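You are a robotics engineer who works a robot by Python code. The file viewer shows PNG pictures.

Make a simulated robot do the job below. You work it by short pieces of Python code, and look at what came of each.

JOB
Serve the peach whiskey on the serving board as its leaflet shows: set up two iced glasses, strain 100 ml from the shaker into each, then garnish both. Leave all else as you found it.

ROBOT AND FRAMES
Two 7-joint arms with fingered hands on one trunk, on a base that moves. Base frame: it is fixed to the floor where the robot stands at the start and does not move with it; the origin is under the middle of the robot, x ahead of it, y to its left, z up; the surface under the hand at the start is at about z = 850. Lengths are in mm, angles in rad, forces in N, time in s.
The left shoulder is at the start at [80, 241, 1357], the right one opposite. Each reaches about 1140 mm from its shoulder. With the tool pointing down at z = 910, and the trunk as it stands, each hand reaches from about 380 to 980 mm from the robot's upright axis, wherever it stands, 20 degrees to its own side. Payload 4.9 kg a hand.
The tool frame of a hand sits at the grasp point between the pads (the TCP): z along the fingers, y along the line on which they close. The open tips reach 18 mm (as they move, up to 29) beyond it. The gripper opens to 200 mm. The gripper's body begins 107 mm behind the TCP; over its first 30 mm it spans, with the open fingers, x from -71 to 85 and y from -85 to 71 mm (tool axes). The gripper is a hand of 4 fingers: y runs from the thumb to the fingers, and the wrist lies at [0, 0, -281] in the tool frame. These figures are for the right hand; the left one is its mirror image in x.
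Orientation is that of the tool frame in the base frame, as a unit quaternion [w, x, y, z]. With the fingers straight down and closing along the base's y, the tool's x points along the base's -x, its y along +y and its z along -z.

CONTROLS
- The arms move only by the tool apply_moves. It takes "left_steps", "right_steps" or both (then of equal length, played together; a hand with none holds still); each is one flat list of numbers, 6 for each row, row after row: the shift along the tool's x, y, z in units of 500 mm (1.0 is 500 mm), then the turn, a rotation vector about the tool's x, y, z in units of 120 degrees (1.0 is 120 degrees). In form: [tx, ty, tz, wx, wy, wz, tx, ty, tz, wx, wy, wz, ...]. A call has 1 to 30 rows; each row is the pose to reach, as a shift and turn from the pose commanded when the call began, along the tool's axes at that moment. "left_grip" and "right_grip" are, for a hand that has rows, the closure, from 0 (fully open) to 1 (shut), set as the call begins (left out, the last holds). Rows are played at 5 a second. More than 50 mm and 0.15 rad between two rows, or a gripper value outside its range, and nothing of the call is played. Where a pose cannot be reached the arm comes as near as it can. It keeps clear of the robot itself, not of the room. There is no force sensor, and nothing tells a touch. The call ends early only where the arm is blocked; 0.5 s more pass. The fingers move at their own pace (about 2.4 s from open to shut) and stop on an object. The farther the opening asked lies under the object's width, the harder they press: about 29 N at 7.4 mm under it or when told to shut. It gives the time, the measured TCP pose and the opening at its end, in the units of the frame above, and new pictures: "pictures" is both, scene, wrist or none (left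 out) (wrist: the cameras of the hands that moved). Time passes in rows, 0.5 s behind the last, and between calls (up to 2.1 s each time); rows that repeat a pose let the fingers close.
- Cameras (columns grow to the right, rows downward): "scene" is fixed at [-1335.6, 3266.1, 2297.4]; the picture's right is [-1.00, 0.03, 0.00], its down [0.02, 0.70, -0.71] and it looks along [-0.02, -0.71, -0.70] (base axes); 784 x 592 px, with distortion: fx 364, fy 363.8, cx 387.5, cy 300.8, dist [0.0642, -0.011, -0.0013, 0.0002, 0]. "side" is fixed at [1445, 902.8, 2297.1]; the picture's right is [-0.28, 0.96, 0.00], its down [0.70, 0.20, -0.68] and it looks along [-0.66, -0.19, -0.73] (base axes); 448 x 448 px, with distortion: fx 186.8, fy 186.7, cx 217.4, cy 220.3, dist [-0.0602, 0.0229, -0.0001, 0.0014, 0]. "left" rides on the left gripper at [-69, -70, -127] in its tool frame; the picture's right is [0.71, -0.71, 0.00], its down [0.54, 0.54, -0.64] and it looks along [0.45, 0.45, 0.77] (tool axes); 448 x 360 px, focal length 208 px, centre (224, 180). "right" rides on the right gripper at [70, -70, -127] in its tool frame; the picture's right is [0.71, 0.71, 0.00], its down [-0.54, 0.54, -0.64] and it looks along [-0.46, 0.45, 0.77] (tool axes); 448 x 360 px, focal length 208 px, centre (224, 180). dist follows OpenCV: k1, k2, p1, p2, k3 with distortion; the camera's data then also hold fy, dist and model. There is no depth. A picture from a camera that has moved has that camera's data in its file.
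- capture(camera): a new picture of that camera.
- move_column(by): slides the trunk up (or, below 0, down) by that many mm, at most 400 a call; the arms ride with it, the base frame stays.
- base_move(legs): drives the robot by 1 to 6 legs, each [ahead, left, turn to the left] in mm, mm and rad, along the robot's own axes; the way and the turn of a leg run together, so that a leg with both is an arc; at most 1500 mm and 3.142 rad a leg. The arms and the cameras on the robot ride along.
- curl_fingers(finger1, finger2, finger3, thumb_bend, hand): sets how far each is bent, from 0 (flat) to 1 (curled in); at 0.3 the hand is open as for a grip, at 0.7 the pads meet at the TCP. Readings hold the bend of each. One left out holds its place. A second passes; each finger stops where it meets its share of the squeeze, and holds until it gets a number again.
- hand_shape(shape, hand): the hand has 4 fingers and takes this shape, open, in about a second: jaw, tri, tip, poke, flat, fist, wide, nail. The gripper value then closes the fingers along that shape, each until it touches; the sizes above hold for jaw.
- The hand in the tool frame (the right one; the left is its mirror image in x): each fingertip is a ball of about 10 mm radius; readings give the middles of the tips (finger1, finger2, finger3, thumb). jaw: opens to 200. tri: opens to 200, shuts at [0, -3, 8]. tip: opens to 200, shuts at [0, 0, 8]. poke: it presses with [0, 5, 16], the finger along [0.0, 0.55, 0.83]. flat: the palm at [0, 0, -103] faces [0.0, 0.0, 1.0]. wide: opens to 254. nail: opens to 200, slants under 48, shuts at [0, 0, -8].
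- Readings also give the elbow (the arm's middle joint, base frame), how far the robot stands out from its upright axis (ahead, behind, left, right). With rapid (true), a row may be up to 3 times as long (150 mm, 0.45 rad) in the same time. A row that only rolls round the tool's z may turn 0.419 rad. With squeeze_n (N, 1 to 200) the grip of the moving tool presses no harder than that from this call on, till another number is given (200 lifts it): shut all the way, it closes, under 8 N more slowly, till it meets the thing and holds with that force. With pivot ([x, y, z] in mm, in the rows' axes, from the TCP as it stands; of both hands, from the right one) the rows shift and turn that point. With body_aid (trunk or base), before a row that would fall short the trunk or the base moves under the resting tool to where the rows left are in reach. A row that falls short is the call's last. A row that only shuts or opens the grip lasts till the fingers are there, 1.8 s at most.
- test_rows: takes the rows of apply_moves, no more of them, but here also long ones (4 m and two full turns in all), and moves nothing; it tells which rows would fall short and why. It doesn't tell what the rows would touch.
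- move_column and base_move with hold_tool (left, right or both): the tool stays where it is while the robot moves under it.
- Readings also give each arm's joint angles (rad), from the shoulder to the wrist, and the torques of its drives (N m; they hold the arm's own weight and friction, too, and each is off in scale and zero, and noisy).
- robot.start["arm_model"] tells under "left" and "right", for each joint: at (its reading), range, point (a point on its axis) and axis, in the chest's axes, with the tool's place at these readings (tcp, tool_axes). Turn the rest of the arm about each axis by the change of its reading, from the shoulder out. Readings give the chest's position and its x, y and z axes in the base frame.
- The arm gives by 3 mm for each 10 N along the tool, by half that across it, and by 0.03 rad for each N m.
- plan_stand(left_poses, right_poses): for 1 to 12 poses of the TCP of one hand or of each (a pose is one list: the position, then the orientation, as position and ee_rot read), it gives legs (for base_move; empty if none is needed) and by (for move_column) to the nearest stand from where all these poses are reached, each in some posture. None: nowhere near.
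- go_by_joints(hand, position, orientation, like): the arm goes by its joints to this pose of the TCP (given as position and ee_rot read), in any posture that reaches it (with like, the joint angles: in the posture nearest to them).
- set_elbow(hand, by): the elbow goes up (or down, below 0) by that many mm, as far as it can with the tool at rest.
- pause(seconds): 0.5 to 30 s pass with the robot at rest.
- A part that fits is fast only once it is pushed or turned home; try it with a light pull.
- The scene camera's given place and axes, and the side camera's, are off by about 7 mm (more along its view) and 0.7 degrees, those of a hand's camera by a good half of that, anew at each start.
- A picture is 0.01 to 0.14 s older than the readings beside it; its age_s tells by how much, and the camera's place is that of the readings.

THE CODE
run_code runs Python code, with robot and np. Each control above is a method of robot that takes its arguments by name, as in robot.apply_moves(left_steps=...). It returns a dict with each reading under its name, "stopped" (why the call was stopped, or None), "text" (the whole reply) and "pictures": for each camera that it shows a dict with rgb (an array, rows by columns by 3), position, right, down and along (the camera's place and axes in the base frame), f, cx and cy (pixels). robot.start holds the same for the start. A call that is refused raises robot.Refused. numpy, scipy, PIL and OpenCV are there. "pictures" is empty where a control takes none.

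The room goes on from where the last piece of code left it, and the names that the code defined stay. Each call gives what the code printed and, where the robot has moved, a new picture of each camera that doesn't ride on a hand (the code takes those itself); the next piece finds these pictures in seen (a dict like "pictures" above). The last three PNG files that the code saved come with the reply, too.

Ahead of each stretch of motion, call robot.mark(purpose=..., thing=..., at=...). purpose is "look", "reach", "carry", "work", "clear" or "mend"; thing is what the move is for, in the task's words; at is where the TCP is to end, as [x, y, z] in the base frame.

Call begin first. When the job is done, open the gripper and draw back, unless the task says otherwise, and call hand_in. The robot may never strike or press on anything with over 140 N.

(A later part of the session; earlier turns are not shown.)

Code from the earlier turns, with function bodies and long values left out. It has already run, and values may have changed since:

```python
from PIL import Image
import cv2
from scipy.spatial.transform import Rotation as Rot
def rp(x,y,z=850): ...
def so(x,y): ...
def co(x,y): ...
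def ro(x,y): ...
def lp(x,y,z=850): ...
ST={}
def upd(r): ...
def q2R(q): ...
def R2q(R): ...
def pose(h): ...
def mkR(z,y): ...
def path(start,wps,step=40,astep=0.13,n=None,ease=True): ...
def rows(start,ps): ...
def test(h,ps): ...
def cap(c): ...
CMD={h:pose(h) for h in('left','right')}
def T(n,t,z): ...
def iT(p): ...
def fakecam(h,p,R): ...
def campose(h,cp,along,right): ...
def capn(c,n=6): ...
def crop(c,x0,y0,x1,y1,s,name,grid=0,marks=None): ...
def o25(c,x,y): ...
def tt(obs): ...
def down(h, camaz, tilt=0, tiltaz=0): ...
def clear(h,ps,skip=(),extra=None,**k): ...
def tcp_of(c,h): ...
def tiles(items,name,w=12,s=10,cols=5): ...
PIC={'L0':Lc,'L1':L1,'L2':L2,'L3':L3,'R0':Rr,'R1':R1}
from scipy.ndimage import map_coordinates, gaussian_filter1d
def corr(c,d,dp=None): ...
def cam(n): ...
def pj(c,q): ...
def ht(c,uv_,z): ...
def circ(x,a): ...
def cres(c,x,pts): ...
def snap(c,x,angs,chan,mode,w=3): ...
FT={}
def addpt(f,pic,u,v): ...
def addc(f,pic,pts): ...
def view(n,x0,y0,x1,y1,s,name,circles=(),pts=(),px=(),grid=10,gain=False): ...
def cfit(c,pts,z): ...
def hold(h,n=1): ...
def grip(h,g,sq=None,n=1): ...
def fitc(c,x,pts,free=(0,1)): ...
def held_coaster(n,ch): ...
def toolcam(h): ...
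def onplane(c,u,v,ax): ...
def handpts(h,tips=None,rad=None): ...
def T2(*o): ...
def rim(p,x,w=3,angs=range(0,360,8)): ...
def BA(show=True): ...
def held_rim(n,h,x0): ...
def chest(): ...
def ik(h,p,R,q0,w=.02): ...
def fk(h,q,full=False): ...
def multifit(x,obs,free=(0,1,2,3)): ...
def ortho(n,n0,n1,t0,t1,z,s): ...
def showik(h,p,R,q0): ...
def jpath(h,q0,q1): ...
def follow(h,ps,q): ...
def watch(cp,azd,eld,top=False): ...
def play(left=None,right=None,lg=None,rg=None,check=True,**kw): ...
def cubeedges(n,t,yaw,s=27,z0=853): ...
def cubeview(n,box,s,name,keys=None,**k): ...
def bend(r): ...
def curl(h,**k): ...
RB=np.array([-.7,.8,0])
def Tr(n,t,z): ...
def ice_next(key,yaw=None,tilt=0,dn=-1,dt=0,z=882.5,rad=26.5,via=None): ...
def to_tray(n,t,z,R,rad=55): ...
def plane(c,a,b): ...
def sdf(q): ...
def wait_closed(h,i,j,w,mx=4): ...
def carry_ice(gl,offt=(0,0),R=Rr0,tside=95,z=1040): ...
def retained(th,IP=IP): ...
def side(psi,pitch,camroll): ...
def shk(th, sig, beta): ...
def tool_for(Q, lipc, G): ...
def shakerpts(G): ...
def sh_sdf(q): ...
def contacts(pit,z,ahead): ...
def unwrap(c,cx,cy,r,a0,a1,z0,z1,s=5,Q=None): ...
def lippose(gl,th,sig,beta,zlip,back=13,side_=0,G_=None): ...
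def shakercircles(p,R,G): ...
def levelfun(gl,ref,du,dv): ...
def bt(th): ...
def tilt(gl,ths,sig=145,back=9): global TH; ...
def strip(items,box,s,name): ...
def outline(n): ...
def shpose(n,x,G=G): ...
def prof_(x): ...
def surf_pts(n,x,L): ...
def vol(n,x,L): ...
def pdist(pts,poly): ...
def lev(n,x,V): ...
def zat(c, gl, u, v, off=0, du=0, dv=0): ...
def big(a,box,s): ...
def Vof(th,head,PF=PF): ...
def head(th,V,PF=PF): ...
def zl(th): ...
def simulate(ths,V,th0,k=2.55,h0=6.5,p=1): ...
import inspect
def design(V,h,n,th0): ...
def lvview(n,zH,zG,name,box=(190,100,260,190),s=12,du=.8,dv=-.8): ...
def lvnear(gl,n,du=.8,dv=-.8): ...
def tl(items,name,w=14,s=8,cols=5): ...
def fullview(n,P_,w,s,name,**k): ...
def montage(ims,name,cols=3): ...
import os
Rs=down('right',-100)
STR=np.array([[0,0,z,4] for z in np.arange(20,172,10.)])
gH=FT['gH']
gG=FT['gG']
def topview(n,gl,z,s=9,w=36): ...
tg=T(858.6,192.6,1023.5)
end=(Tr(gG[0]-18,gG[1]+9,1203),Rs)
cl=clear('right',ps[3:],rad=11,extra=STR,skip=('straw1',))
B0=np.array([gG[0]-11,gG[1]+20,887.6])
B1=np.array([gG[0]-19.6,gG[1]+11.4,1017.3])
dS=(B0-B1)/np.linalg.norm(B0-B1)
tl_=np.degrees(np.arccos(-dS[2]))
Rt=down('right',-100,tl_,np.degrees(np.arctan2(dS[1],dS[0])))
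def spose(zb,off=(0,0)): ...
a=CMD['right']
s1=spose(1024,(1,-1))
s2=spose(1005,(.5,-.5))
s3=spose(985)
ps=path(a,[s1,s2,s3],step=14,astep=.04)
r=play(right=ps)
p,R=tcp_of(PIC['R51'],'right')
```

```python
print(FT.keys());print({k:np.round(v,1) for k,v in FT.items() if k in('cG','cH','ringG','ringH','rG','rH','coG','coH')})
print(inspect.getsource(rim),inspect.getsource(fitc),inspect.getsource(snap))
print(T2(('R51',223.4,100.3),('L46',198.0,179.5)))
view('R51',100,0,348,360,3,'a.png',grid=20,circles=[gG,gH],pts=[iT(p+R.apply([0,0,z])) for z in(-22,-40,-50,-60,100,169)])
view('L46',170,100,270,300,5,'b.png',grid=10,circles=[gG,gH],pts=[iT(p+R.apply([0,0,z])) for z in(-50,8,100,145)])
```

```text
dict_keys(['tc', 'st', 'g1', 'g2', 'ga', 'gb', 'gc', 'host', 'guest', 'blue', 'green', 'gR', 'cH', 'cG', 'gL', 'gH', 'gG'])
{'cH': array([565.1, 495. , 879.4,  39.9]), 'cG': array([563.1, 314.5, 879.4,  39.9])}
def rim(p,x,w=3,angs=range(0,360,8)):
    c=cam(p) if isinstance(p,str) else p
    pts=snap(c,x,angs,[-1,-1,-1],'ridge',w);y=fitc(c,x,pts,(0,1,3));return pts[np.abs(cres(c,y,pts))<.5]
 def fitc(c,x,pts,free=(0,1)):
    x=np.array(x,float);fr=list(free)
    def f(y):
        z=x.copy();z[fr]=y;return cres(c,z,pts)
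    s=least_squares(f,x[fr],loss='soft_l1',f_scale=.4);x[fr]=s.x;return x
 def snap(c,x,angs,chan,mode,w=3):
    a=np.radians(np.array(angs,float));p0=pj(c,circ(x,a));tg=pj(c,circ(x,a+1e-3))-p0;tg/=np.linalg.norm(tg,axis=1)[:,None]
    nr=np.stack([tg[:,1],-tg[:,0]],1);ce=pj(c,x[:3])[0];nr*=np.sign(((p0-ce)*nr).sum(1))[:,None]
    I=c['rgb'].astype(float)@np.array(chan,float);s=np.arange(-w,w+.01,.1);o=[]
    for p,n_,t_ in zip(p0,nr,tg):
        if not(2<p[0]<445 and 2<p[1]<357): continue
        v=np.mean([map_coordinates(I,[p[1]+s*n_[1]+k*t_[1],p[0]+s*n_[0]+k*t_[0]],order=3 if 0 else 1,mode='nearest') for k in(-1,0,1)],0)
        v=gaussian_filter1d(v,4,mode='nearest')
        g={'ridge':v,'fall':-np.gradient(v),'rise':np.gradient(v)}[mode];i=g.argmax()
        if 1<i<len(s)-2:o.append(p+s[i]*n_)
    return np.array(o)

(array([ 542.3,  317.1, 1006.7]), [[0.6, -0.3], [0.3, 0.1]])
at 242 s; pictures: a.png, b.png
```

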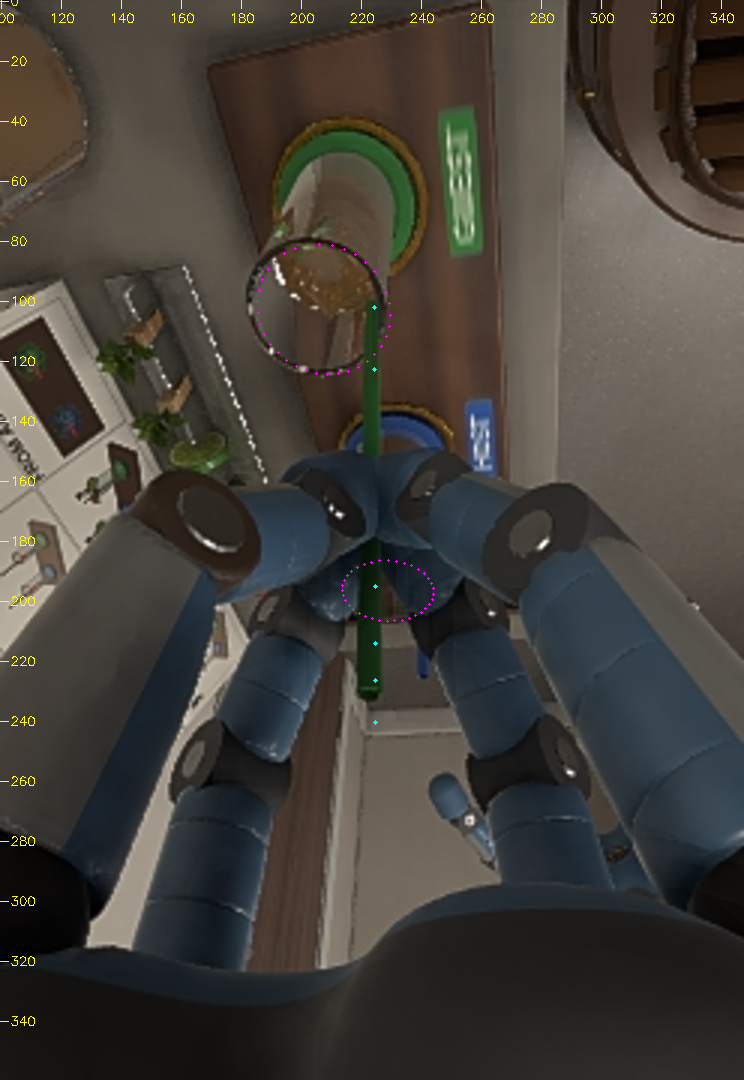

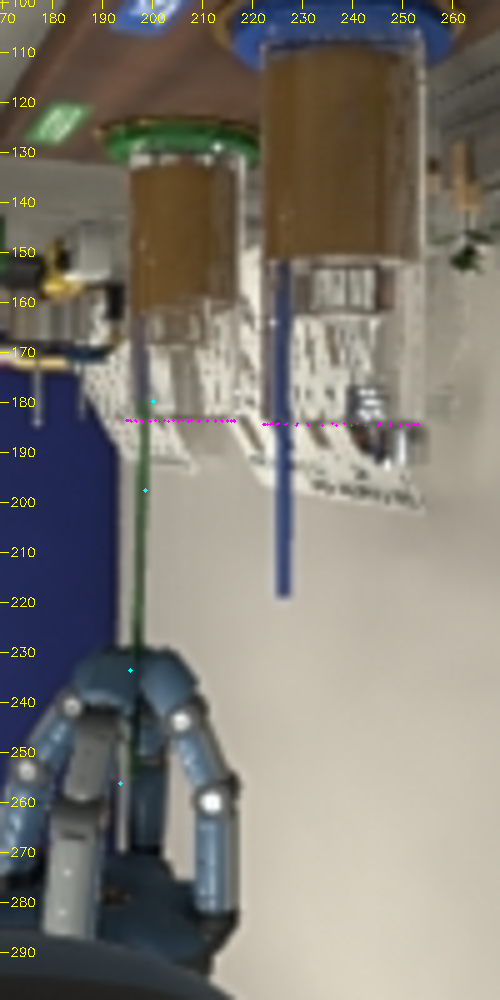

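```python
c=cam('R51')
x=np.array([gG[0]+3,gG[1]-2,1017.3,28.3]);pts=rim(c,x,2.5);gG2=fitc(c,x,pts,(0,1));print(gG2,len(pts),np.std(cres(c,gG2,pts)))
x=FT['cG'].copy();pts=snap(c,x,range(100,300,8),[-1,2,-1],'fall',2.5);print('coaster',fitc(c,x,pts,(0,1)),len(pts))
c=cam('R49');x=FT['gG'].copy();pts=rim(c,x,2.5);print('before',fitc(c,x,pts,(0,1)));x=FT['cG'].copy();pts=snap(c,x,range(100,300,8),[-1,2,-1],'fall',2.5);print('coaster before',fitc(c,x,pts,(0,1)))
p,R=tcp_of(PIC['R51'],'right');print(iT(p))
Bs=np.array([542.3,317.1,1006.7]);bt_=R.inv().apply(T(*Bs)-p);print('bottom in tool',bt_)
# straw line in the left picture
I=PIC['L46']['rgb'].astype(float);Gm=I[...,1]-(I[...,0]+I[...,2])/2
for v in(186,195,205,215,226):
    w=np.clip(Gm[v,193:203]-6,0,None);print(v,round(193+(w*np.arange(10)).sum()/w.sum(),2),end='; ')
print();print(np.round(pj(cam('L46'),[iT(p+R.apply(bt_*s+np.array([0,0,8])*(1-s))) for s in(1,.75,.5,.25,0)]),2))
```

```text
[ 566.   312.7 1017.3   28.3] 34 0.23861750725359246
coaster [564.9 313.9 879.4  39.9] 25
before [ 562.1  315.3 1017.3   28.3]
coaster before [561.6 315.3 879.4  39.9]
[ 534.1  318.9 1152. ]
bottom in tool [  7.5  -8.2 145.1]
186 198.2; 195 197.97; 205 197.74; 215 197.14; 226 196.91; 
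[[198.3 179.6]
 [197.6 192.9]
 [196.9 206.4]
 [196.2 219.9]
 [195.5 233.6]]
at 242 s; pictures: none, as the robot has not moved
```

```python
A=PIC['L44']['rgb'].astype(float);B_=PIC['L46']['rgb'].astype(float)
box=(160,80,280,190)
def zoom(a,s=6): return Image.fromarray(np.clip(a[box[1]:box[3],box[0]:box[2]],0,255).astype(np.uint8)[::-1,::-1]).resize(((box[2]-box[0])*s,(box[3]-box[1])*s),Image.BICUBIC)
B2=B_*A.mean()/B_.mean()
montage([zoom(A),zoom(B2),zoom(128+3*(B2-A))],'a.png',2)
def shift(a,b,x0,y0,x1,y1):
    a=a.mean(2).astype(np.float32);b=b.mean(2).astype(np.float32);M=np.eye(2,3,dtype=np.float32);M[0,2]=x0;M[1,2]=y0
    _,M=cv2.findTransformECC(a[y0:y1,x0:x1].copy(),b,M,cv2.MOTION_TRANSLATION,(3,100,1e-6),None,1);return round(float(M[0,2]-x0),2),round(float(M[1,2]-y0),2)
for nm,bx in dict(glabel=(171,117,189,131),gcoaster=(187,121,205,130),hlabel=(190,85,218,108),hcoaster=(210,93,264,112),far=(150,140,192,175),mint=(256,120,280,156),corner=(163,120,175,136)).items():print(nm,shift(A,B_,*bx))
```

```text
glabel (-0.01, -0.06)
gcoaster (0.29, 0.07)
hlabel (0.02, -0.04)
hcoaster (-0.03, -0.09)
far (-0.03, -0.05)
mint (-0.06, -0.07)
corner (0.12, -0.12)
at 242 s; pictures: a.png
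```

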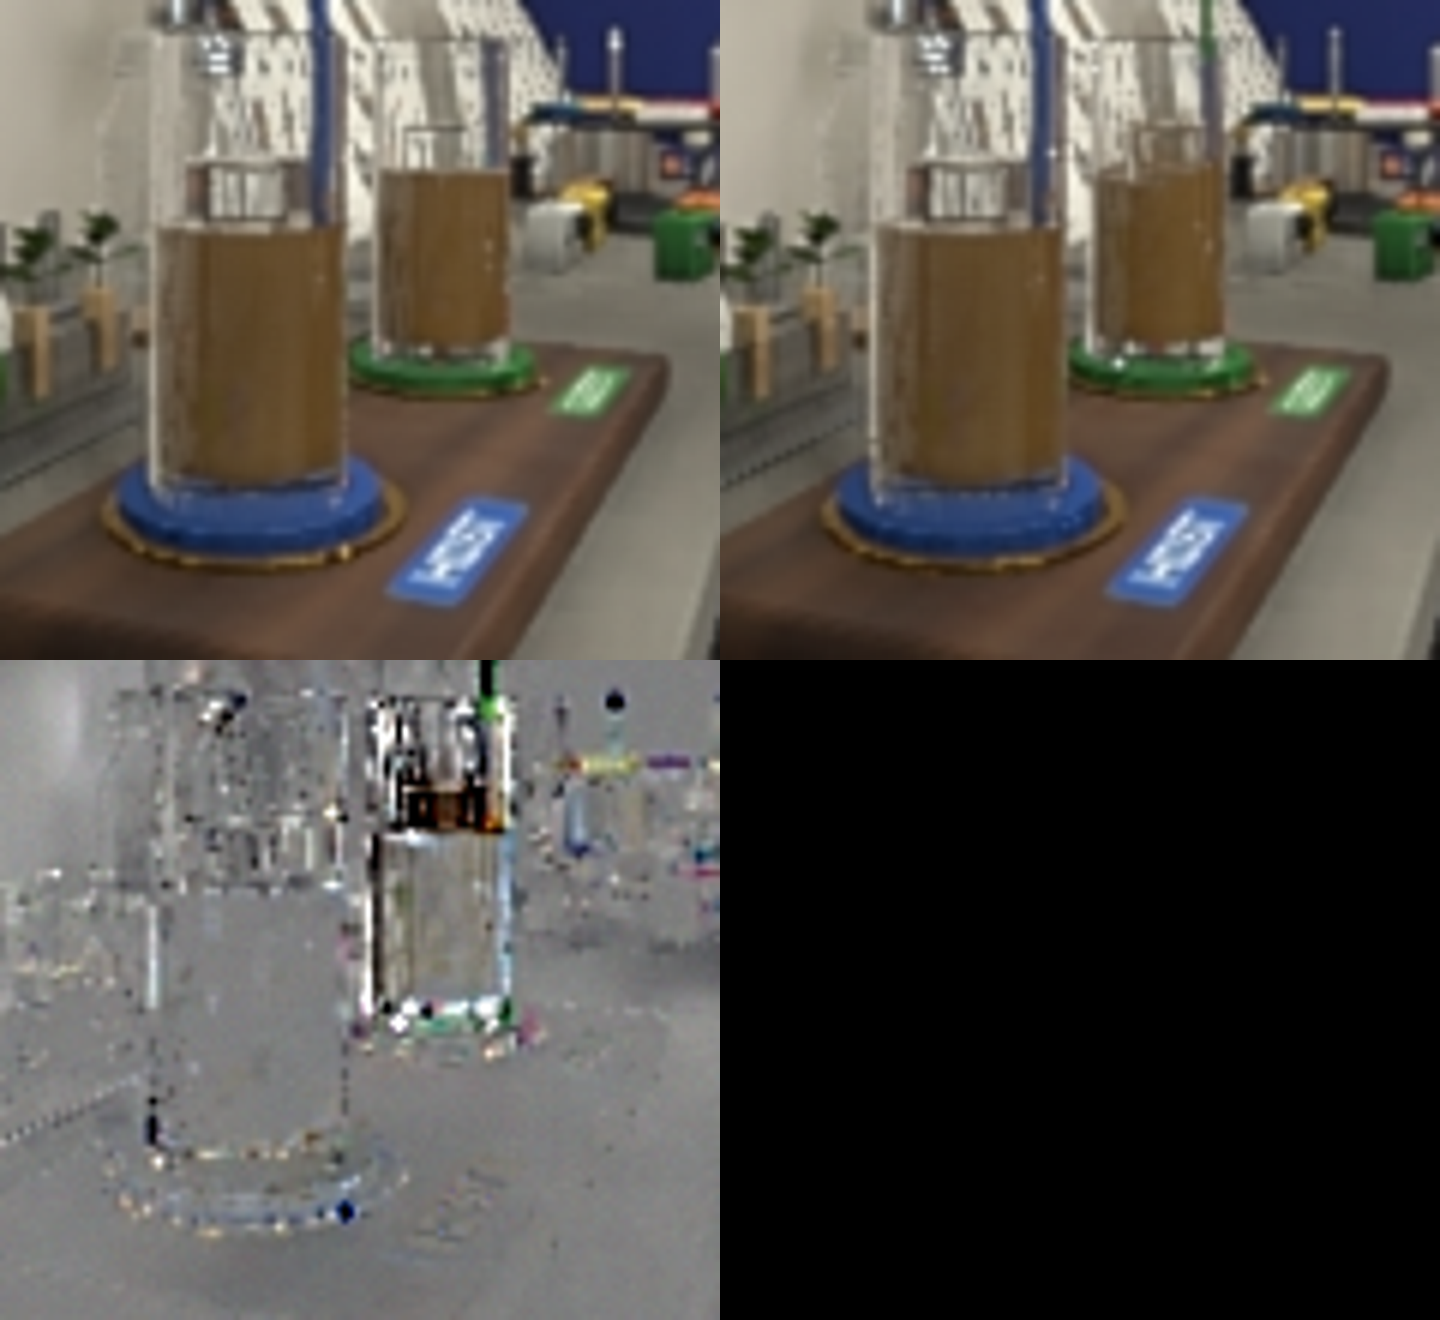

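```python
robot.mark(purpose='mend',thing='green straw in the guest glass',at=[float(x) for x in CMD['right'][0]])
r=upd(robot.pause(seconds=1.5))
PIC['R52']=capn('right',14);PIC['L47']=capn('left',10)
p,R=tcp_of(PIC['R52'],'right');c=cam('R52')
x=np.array([gG[0]+3,gG[1]-2,1017.3,28.3]);pts=rim(c,x,2.5);gG2=fitc(c,x,pts,(0,1));print(gG2,len(pts),np.std(cres(c,gG2,pts)))
x=FT['cG'].copy();pts=snap(c,x,range(100,300,8),[-1,2,-1],'fall',2.5);print('coaster',fitc(c,x,pts,(0,1)),len(pts))
view('R52',165,40,285,240,5,'a.png',grid=10,circles=[gG2],gain=True)
B_=PIC['L47']['rgb'].astype(float);B2=B_*A.mean()/B_.mean();box=(180,110,240,200)
montage([zoom(A,8),zoom(B2,8),zoom(128+3*(B2-A),8)],'b.png',3)
FT['gG0']=FT['gG'].copy();FT['gG']=gG2
montage([topview('R52','gG',977),topview('R52','gG',1007)],'c.png',2)
```

```text
[ 565.9  312.8 1017.3   28.3] 34 0.20029673102197476
coaster [564.8 313.9 879.4  39.9] 25
at 243 s; pictures: scene, side, a.png, b.png, c.png
```

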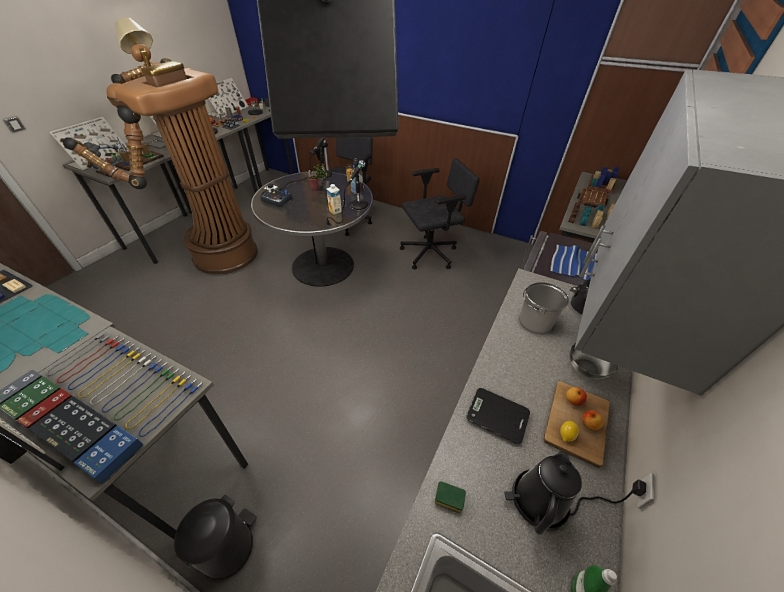

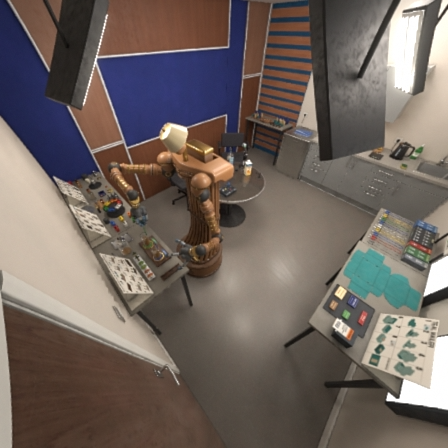

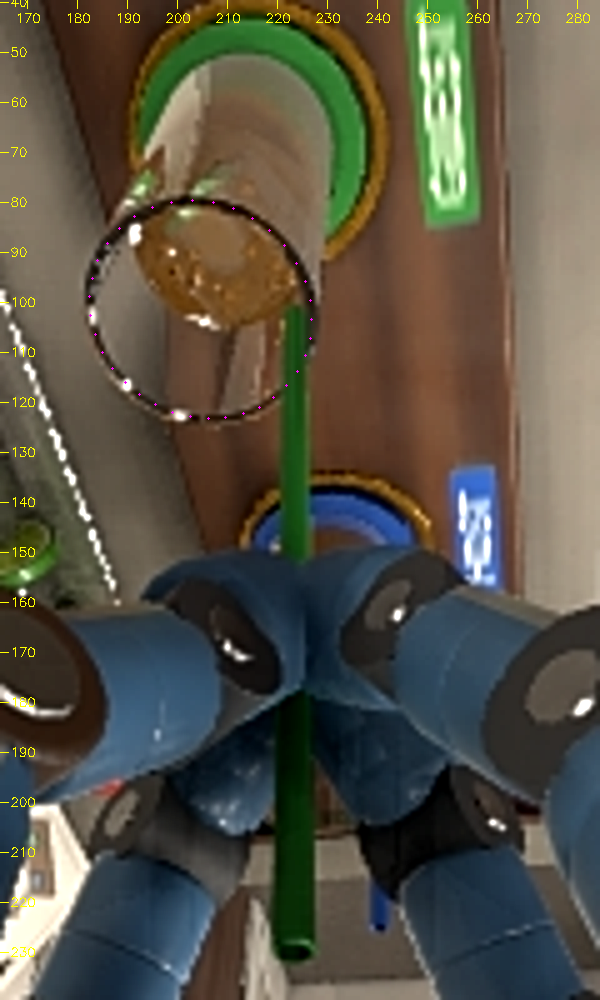

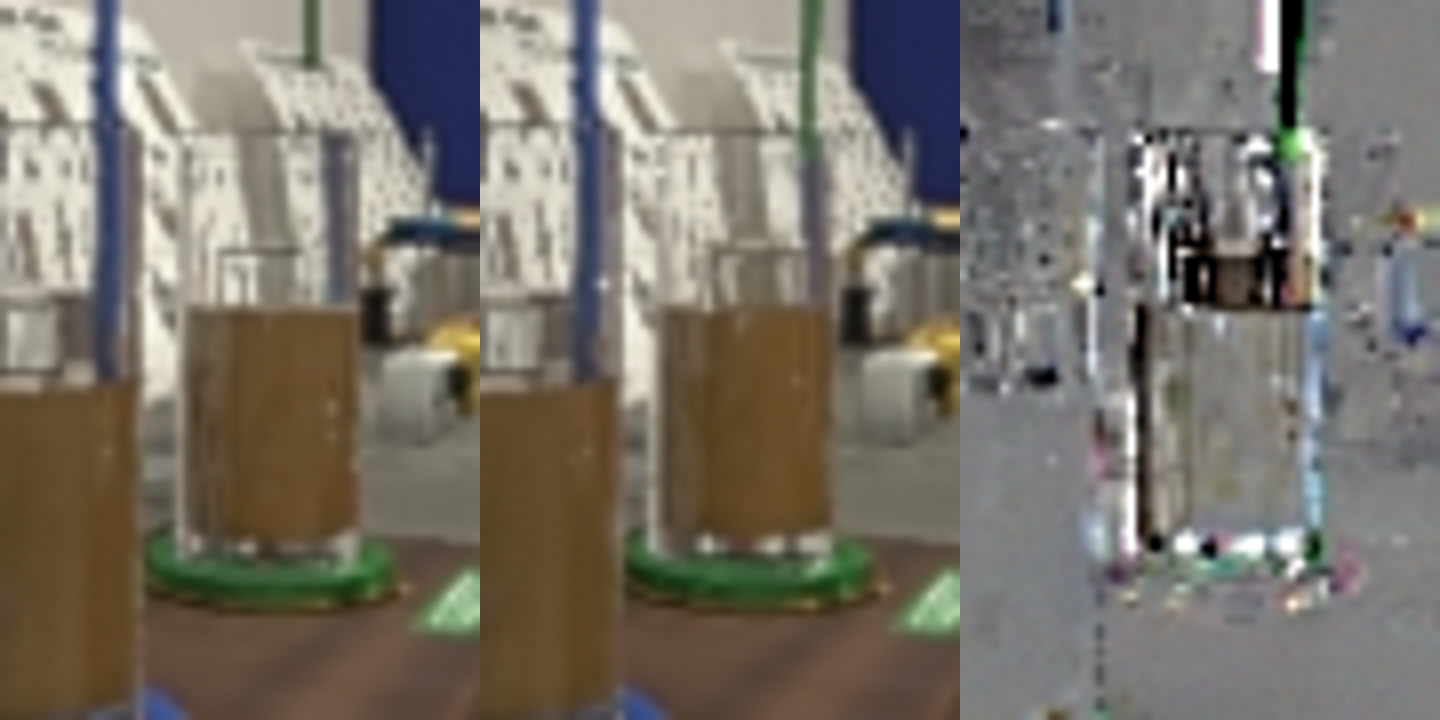

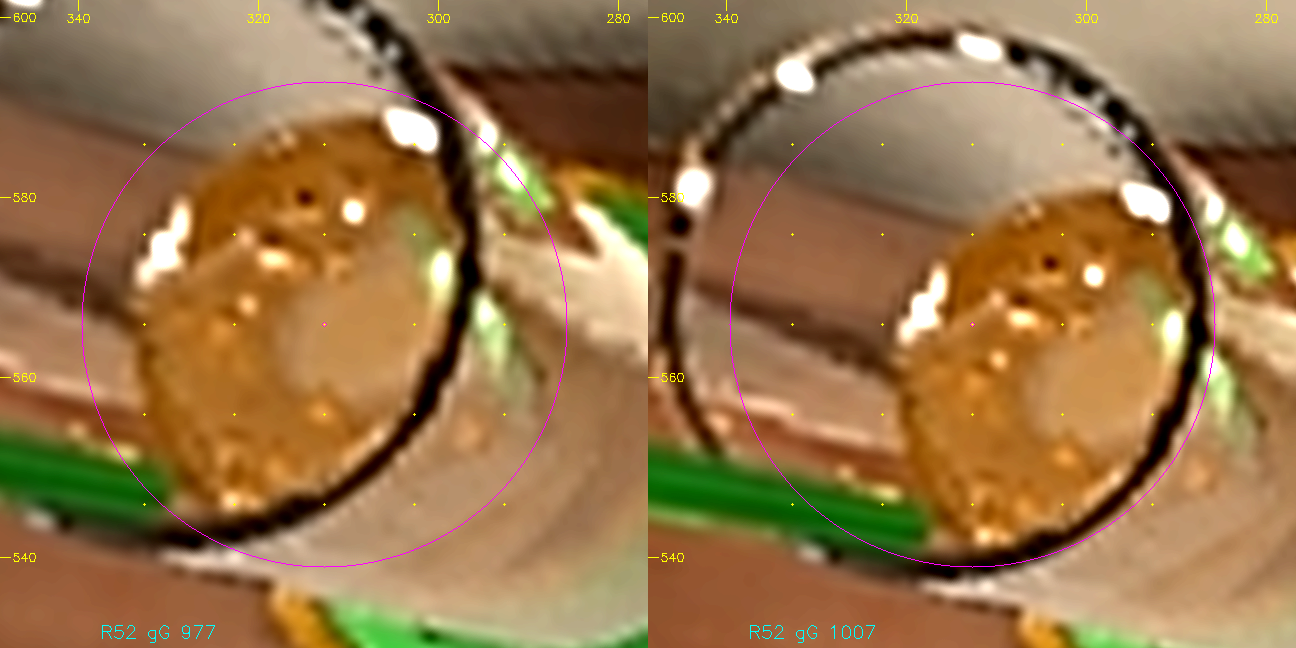

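```python
ims=[fullview(n,P_,50,5,'t.png',gain=True) for n,P_ in(('L8',FT['cH'][:3]),('L12',FT['cG'][:3]),('L15',FT['cH'][:3]),('L16',FT['cH'][:3]),('R4',FT['cG'][:3]),('R5',FT['cG'][:3]))]
montage(ims,'a.png');os.remove('t.png')
ims=[fullview(n,np.r_[FT['cG'][:2],885],32,11,'t.png',gain=True) for n in('R49','R52')]
montage(ims,'b.png',2);os.remove('t.png')
```

```text
at 243 s; pictures: a.png, b.png
```

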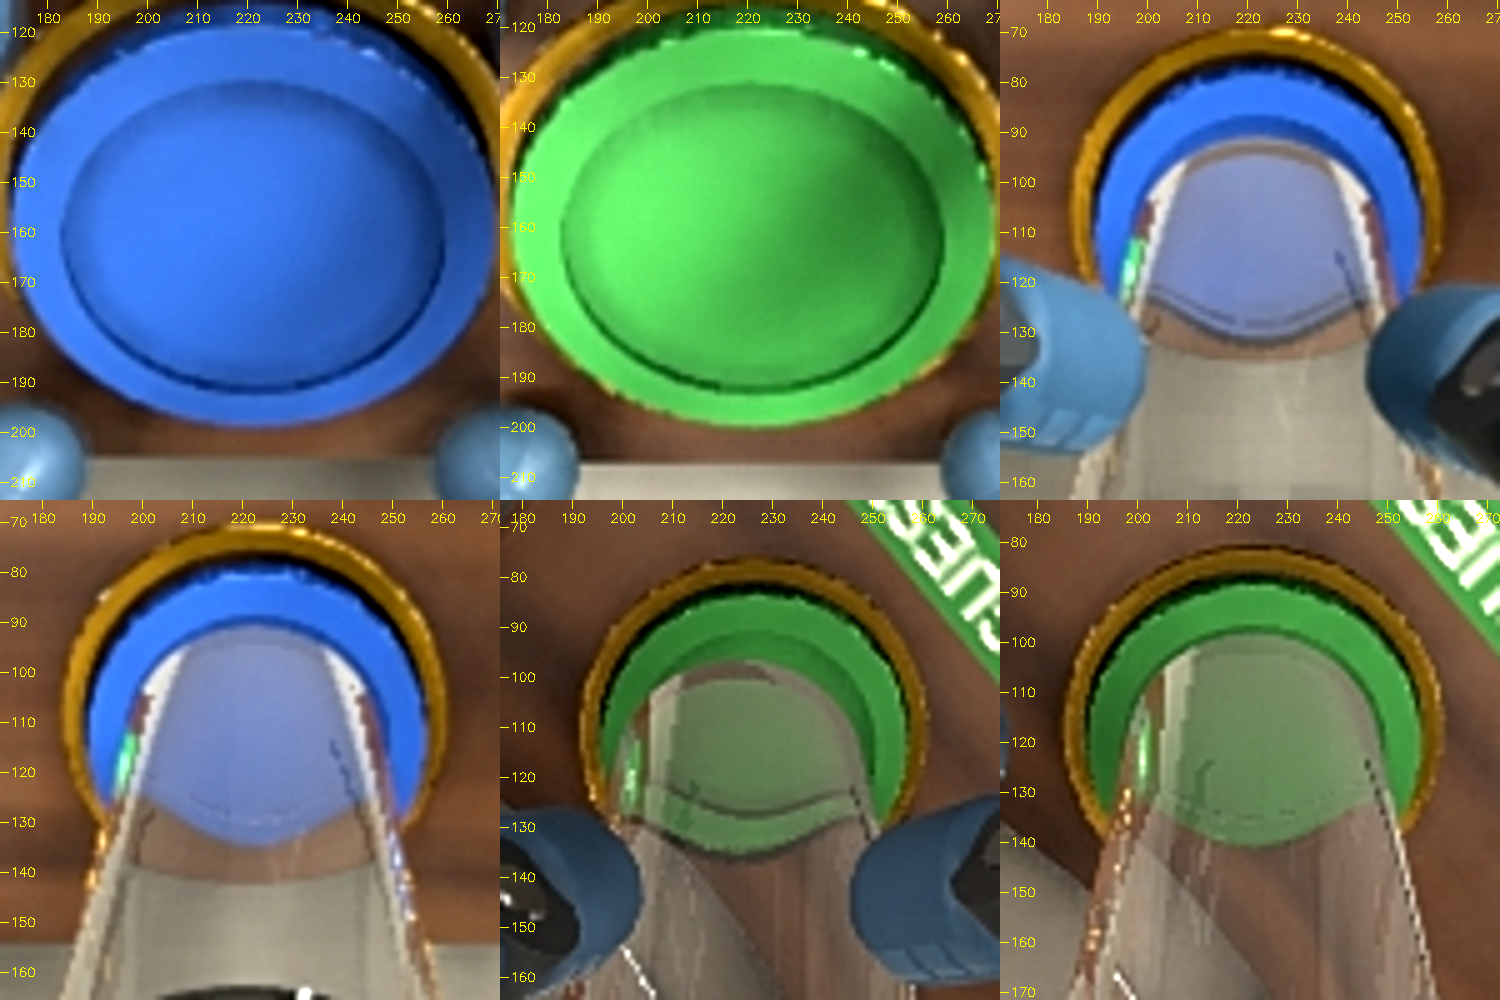

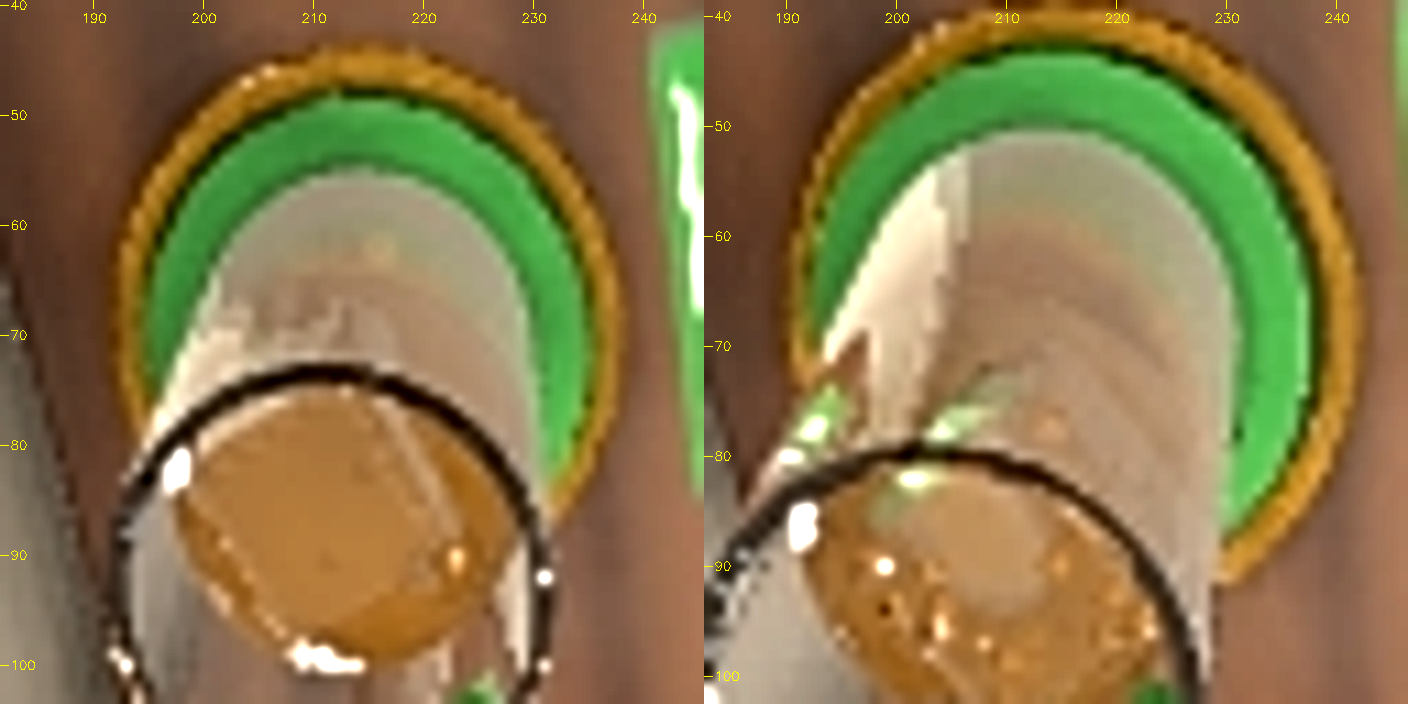

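```python
import matplotlib;matplotlib.use('Agg');import matplotlib.pyplot as plt
fig,ax=plt.subplots(3,3,figsize=(16,11))
for j,(u0,u1) in enumerate(((198,202),(204,209),(211,215))):
    for n,col,sh in(('L43','k',0),('L44','b',0),('L47','r',.7)):
        I=PIC[n]['rgb'].astype(float);I=I*A.mean()/I.mean();vs=np.arange(120,192,.2);us=np.arange(u0,u1+.1,.5)+sh
        V_,U_=np.meshgrid(vs,us,indexing='ij');pr=[map_coordinates(I[...,k],[V_,U_],order=3).mean(1) for k in range(3)]
        ax[0,j].plot(vs,pr[0]-pr[2],col);ax[1,j].plot(vs,np.mean(pr,0),col)
    ax[0,j].grid();ax[1,j].grid()
for j,(v0,v1) in enumerate(((134,139),(150,156),(172,179))):
    for n,col in(('L43','k'),('L44','b'),('L47','r')):
        I=PIC[n]['rgb'].astype(float);I=I*A.mean()/I.mean();us=np.arange(188,223,.2);vs=np.arange(v0,v1+.1)
        V_,U_=np.meshgrid(vs,us,indexing='ij');pr=[map_coordinates(I[...,k],[V_,U_],order=3).mean(0) for k in range(3)]
        ax[2,j].plot(us,np.mean(pr,0),col)
    ax[2,j].grid()
plt.tight_layout();plt.savefig('a.png',dpi=90)
```

```text
Traceback (most recent call last):
  File "code121", line 1, in <module>
    import matplotlib;matplotlib.use('Agg');import matplotlib.pyplot as plt
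    ^^^^^^^^^^^^^^^^^
ModuleNotFoundError: No module named 'matplotlib'
at 243 s; pictures: none, as the robot has not moved
```

```python
def plot(curves,W=520,H=320,title=''):
    a=np.full((H,W,3),255,np.uint8);xs=np.concatenate([c[0] for c in curves]);ys=np.concatenate([c[1] for c in curves])
    x0,x1,y0,y1=xs.min(),xs.max(),ys.min(),ys.max()
    for x in range(int(np.ceil(x0)),int(x1)+1):
        X=int((x-x0)/(x1-x0)*(W-1));cv2.line(a,(X,0),(X,H),(170,170,170) if x%5==0 else (235,235,235),1)
        if x%5==0:cv2.putText(a,str(x),(X-12,H-4),0,.4,(0,0,0),1)
    for x,y,col in curves:
        P_=np.c_[(x-x0)/(x1-x0)*(W-1),(y1-y)/(y1-y0)*(H-30)+10];cv2.polylines(a,[np.round(P_*16).astype(np.int32)],False,col,1,cv2.LINE_AA,4)
    cv2.putText(a,title,(5,14),0,.5,(0,120,0),1);return Image.fromarray(a)
def vprof(n,u0,u1,v0,v1,ch):
    I=PIC[n]['rgb'].astype(float);I=(I*A.mean()/I.mean())@np.array(ch);vs=np.arange(v0,v1,.2);V_,U_=np.meshgrid(vs,np.arange(u0,u1+.1,.5),indexing='ij');return vs,map_coordinates(I,[V_,U_],order=3).mean(1)
def uprof(n,v0,v1,u0,u1,ch):
    I=PIC[n]['rgb'].astype(float);I=(I*A.mean()/I.mean())@np.array(ch);us=np.arange(u0,u1,.2);V_,U_=np.meshgrid(np.arange(v0,v1+.1,.5),us,indexing='ij');return us,map_coordinates(I,[V_,U_],order=3).mean(0)
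SET=(('L43',(0,0,0),0),('L44',(0,0,255),0),('L47',(255,0,0),.7));ims=[]
for (v0,v1,ch,tt0) in((122,142,(1,0,-1),'foot R-B'),(155,190,(1,1,1),'top grey')):
    for u0,u1 in((198,201),(204,209),(211,215)):ims.append(plot([(*vprof(n,u0+sh,u1+sh,v0,v1,ch),col) for n,col,sh in SET],title=tt0+' u%d'%u0))
for v0,v1 in((135,139),(150,156),(172,179)):ims.append(plot([(*uprof(n,v0,v1,189,223,(1,1,1)),col) for n,col,sh in SET],title='across v%d'%v0))
montage(ims,'a.png')
```

```text
at 243 s; pictures: a.png
```

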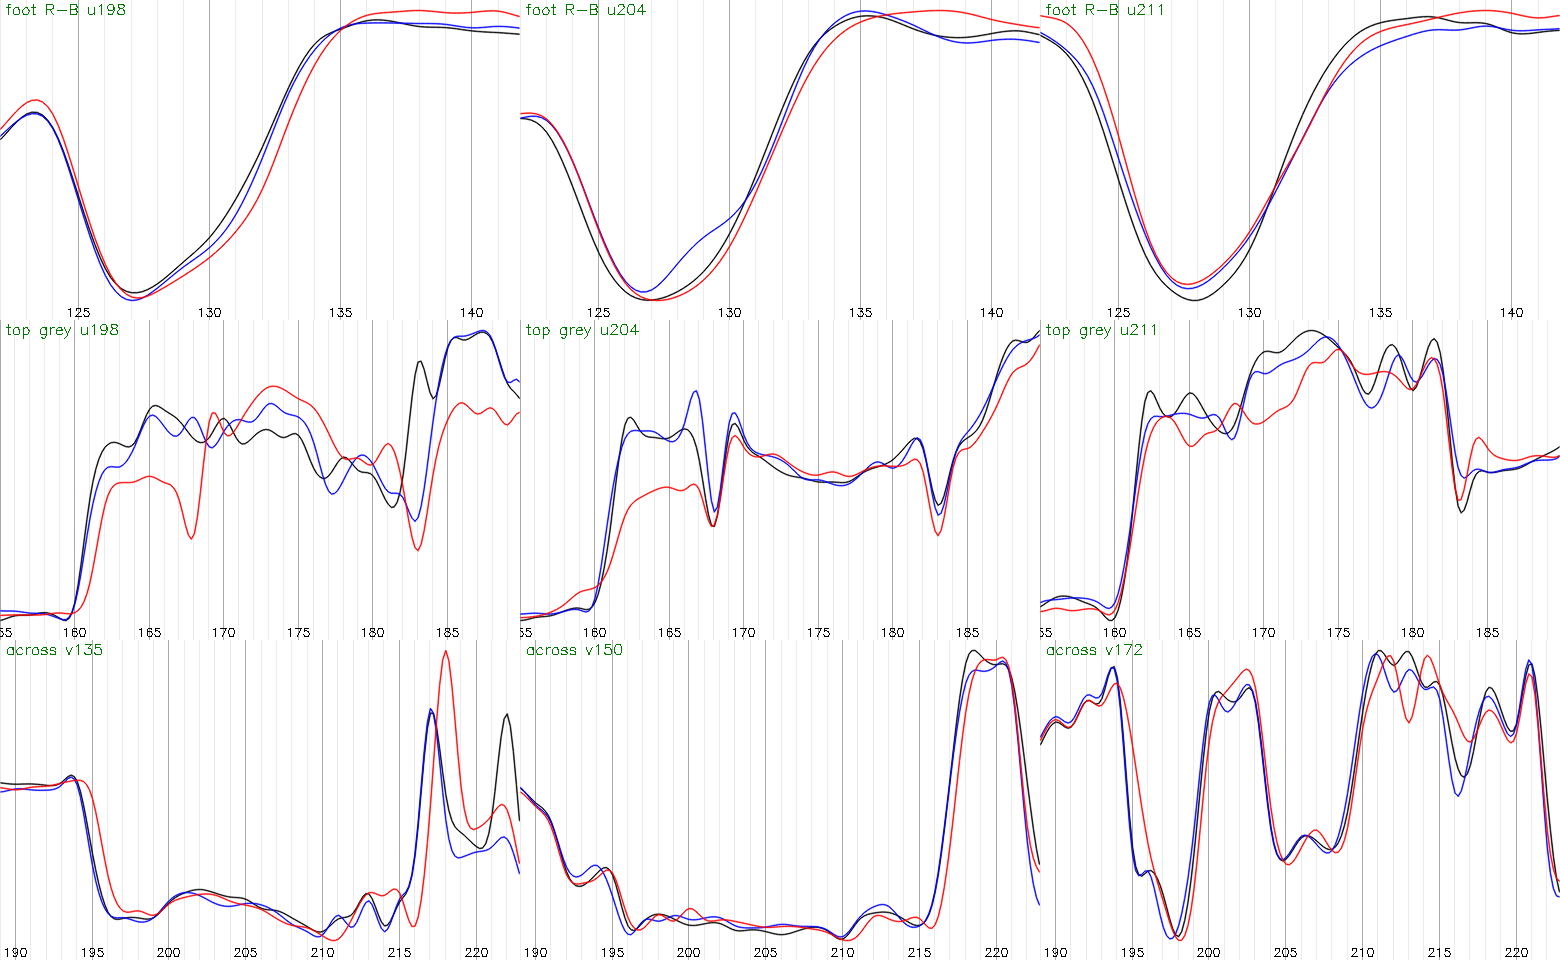

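```python
rel=ht(cam('R52'),(223.4,100.6),1007)[0]-np.r_[gG2[:2],0];print(rel)
a=CMD['right'];dT=(bt_-[0,0,8])/np.linalg.norm(bt_-[0,0,8])
Bc=iT(a[0]+a[1].apply(bt_));Cg=Bc-rel;print(Bc,Cg,iT(a[1].apply(dT)))
def align(u,v):
    ax=np.cross(u,v);s=np.linalg.norm(ax);return Rot.from_rotvec(ax/max(s,1e-9)*np.arctan2(s,u@v))
R_keep=a[1]
def spose2(b,lean):
    d=T(lean[0],lean[1],-130.);d/=np.linalg.norm(d);R=align(R_keep.apply(dT),d)*R_keep
    return (T(*(Cg+b))-R.apply(bt_),R)
d0=iT(a[1].apply(dT));l0=d0[:2]/-d0[2]*130;print(l0)
l1=np.array([2,-2.4])
seqb=[((-19,2.5,1006),l0),((-13,0,1004),l0*.85+l1*.15),((-6,-3,1002),l0*.55+l1*.45),((1,-7,1000),l0*.2+l1*.8),((7,-11,997),l1),((11,-14,993),l1),((13,-16,989),l1),((13.5,-16.5,987),l1)]
ps=[spose2(np.array(b,float),l) for b,l in seqb]
r=play(right=ps)
PIC['R53']=capn('right',14);PIC['L48']=capn('left',10)
p,R=tcp_of(PIC['R53'],'right');c=cam('R53')
pts=rim(c,gG2,3);gG3=fitc(c,gG2,pts,(0,1));print(gG3,len(pts),np.std(cres(c,gG3,pts)));FT['gG']=gG3
view('R53',190,70,270,150,9,'a.png',grid=10,circles=[gG3],pts=[iT(p+R.apply(bt_))],gain=True)
view('L48',180,140,240,210,11,'b.png',grid=10,circles=[gG3],pts=[iT(p+R.apply(bt_))])
montage([topview('R53','gG',977),topview('R53','gG',987)],'c.png',2)
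```

```text
[ -22.8    4.8 1007. ]
[ 543.   315.  1007.4] [565.8 310.2   0.4] [ 0.1 -0.  -1. ]
[ 7.2 -1.9]
right t 245.2 pos [ 648.3  -30.1 1134.2] err [0.7 2.3 1.2] rot err 0.005 open 2.1 q [0.602, 1.751, -1.56, 2.039, 1.712, -1.431, -0.742] elbow [344.1, -339.7, 1438.4]
[ 563.8  313.6 1017.3   28.3] 33 0.23359924044501218
at 245 s; pictures: scene, side, a.png, b.png, c.png
```

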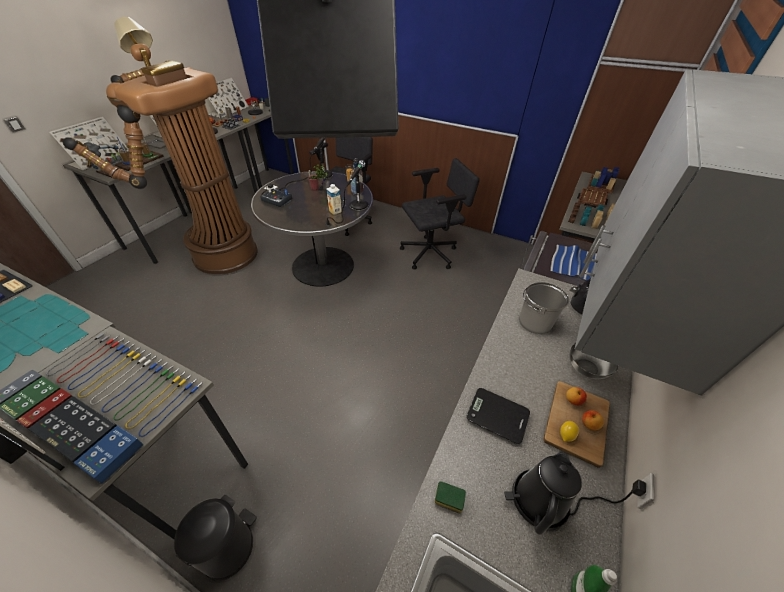

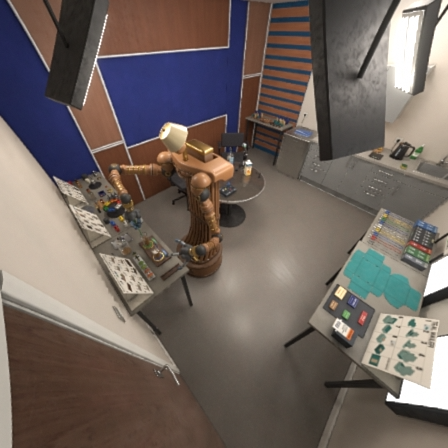

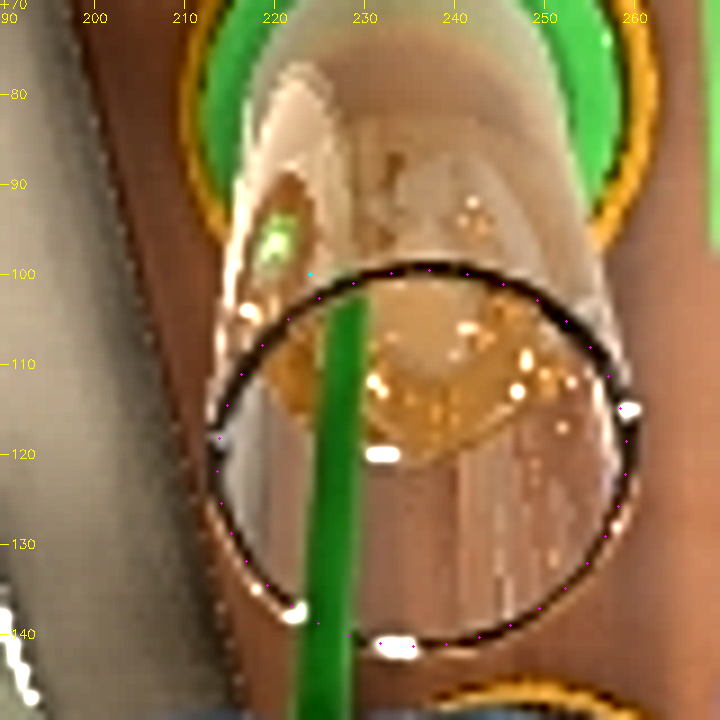

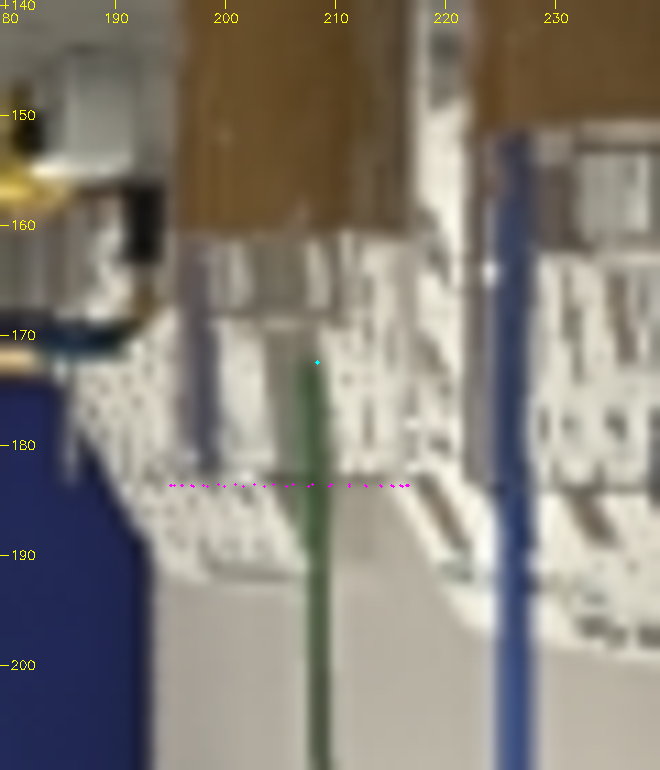

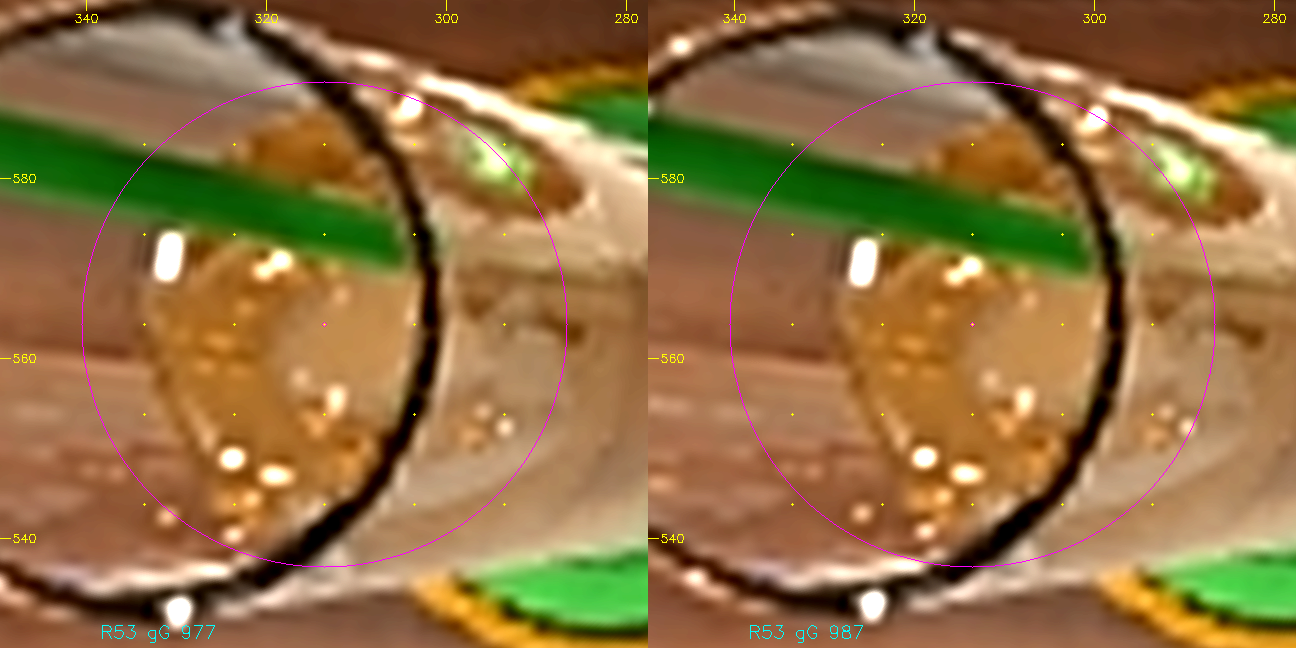

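```python
Bs,e=T2(('R53',228.1,103.0),('L48',207.7-.8+.0,172.2+.8));print(Bs,e,Bs-np.r_[gG3[:2],0])
Bs=ht(cam('R53'),(228.1,103.0),987.5)[0];rel=Bs-np.r_[gG3[:2],0];print(rel)
bt_=R.inv().apply(T(*Bs)-p);print(bt_);dT=(bt_-[0,0,8])/np.linalg.norm(bt_-[0,0,8])
a=CMD['right'];R_keep=a[1];Bc=iT(a[0]+a[1].apply(bt_));Cg=Bc-rel;d0=iT(a[1].apply(dT));l0=d0[:2]/-d0[2]*130;print(Cg,l0)
seqb=[((rel[0]+1.5,rel[1]-1.5,987.5),l0*.7+l1*.3),((12.5,-15.5,987),l0*.3+l1*.7),((14,-17,986),l1),((14,-17,984),l1)]
ps=[spose2(np.array(b,float),l) for b,l in seqb]
r=play(right=ps)
PIC['R54']=capn('right',10);PIC['L49']=capn('left',8)
p,R=tcp_of(PIC['R54'],'right');c=cam('R54')
pts=rim(c,gG3,3);gG4=fitc(c,gG3,pts,(0,1));print(gG4,len(pts));FT['gG']=gG4
print(iT(p+R.apply(bt_))-np.r_[gG4[:2],0])
view('R54',190,70,270,150,9,'a.png',grid=10,circles=[gG4],pts=[iT(p+R.apply(bt_))],gain=True)
view('L49',180,140,240,210,11,'b.png',grid=10,circles=[gG4],pts=[iT(p+R.apply(bt_))])
```

```text
[571.6 299.9 988.7] [[0.3, -0.2], [0.2, 0.0]] [  7.8 -13.7 988.7]
[  8.3 -13.  987.5]
[  8.8  -1.7 144.6]
[566.3 311.2   0.6] [-2.5  1.9]
right t 246.5 pos [ 649.2  -30.3 1130.6] err [0.6 1.8 1.1] rot err 0.001 open 0.7 q [0.579, 1.765, -1.576, 2.049, 1.681, -1.442, -0.71] elbow [349.1, -331.7, 1443.4]
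[ 564.8  312.2 1017.3   28.3] 32
[ 13.6 -16.8 982.9]
at 246 s; pictures: scene, side, a.png, b.png
```

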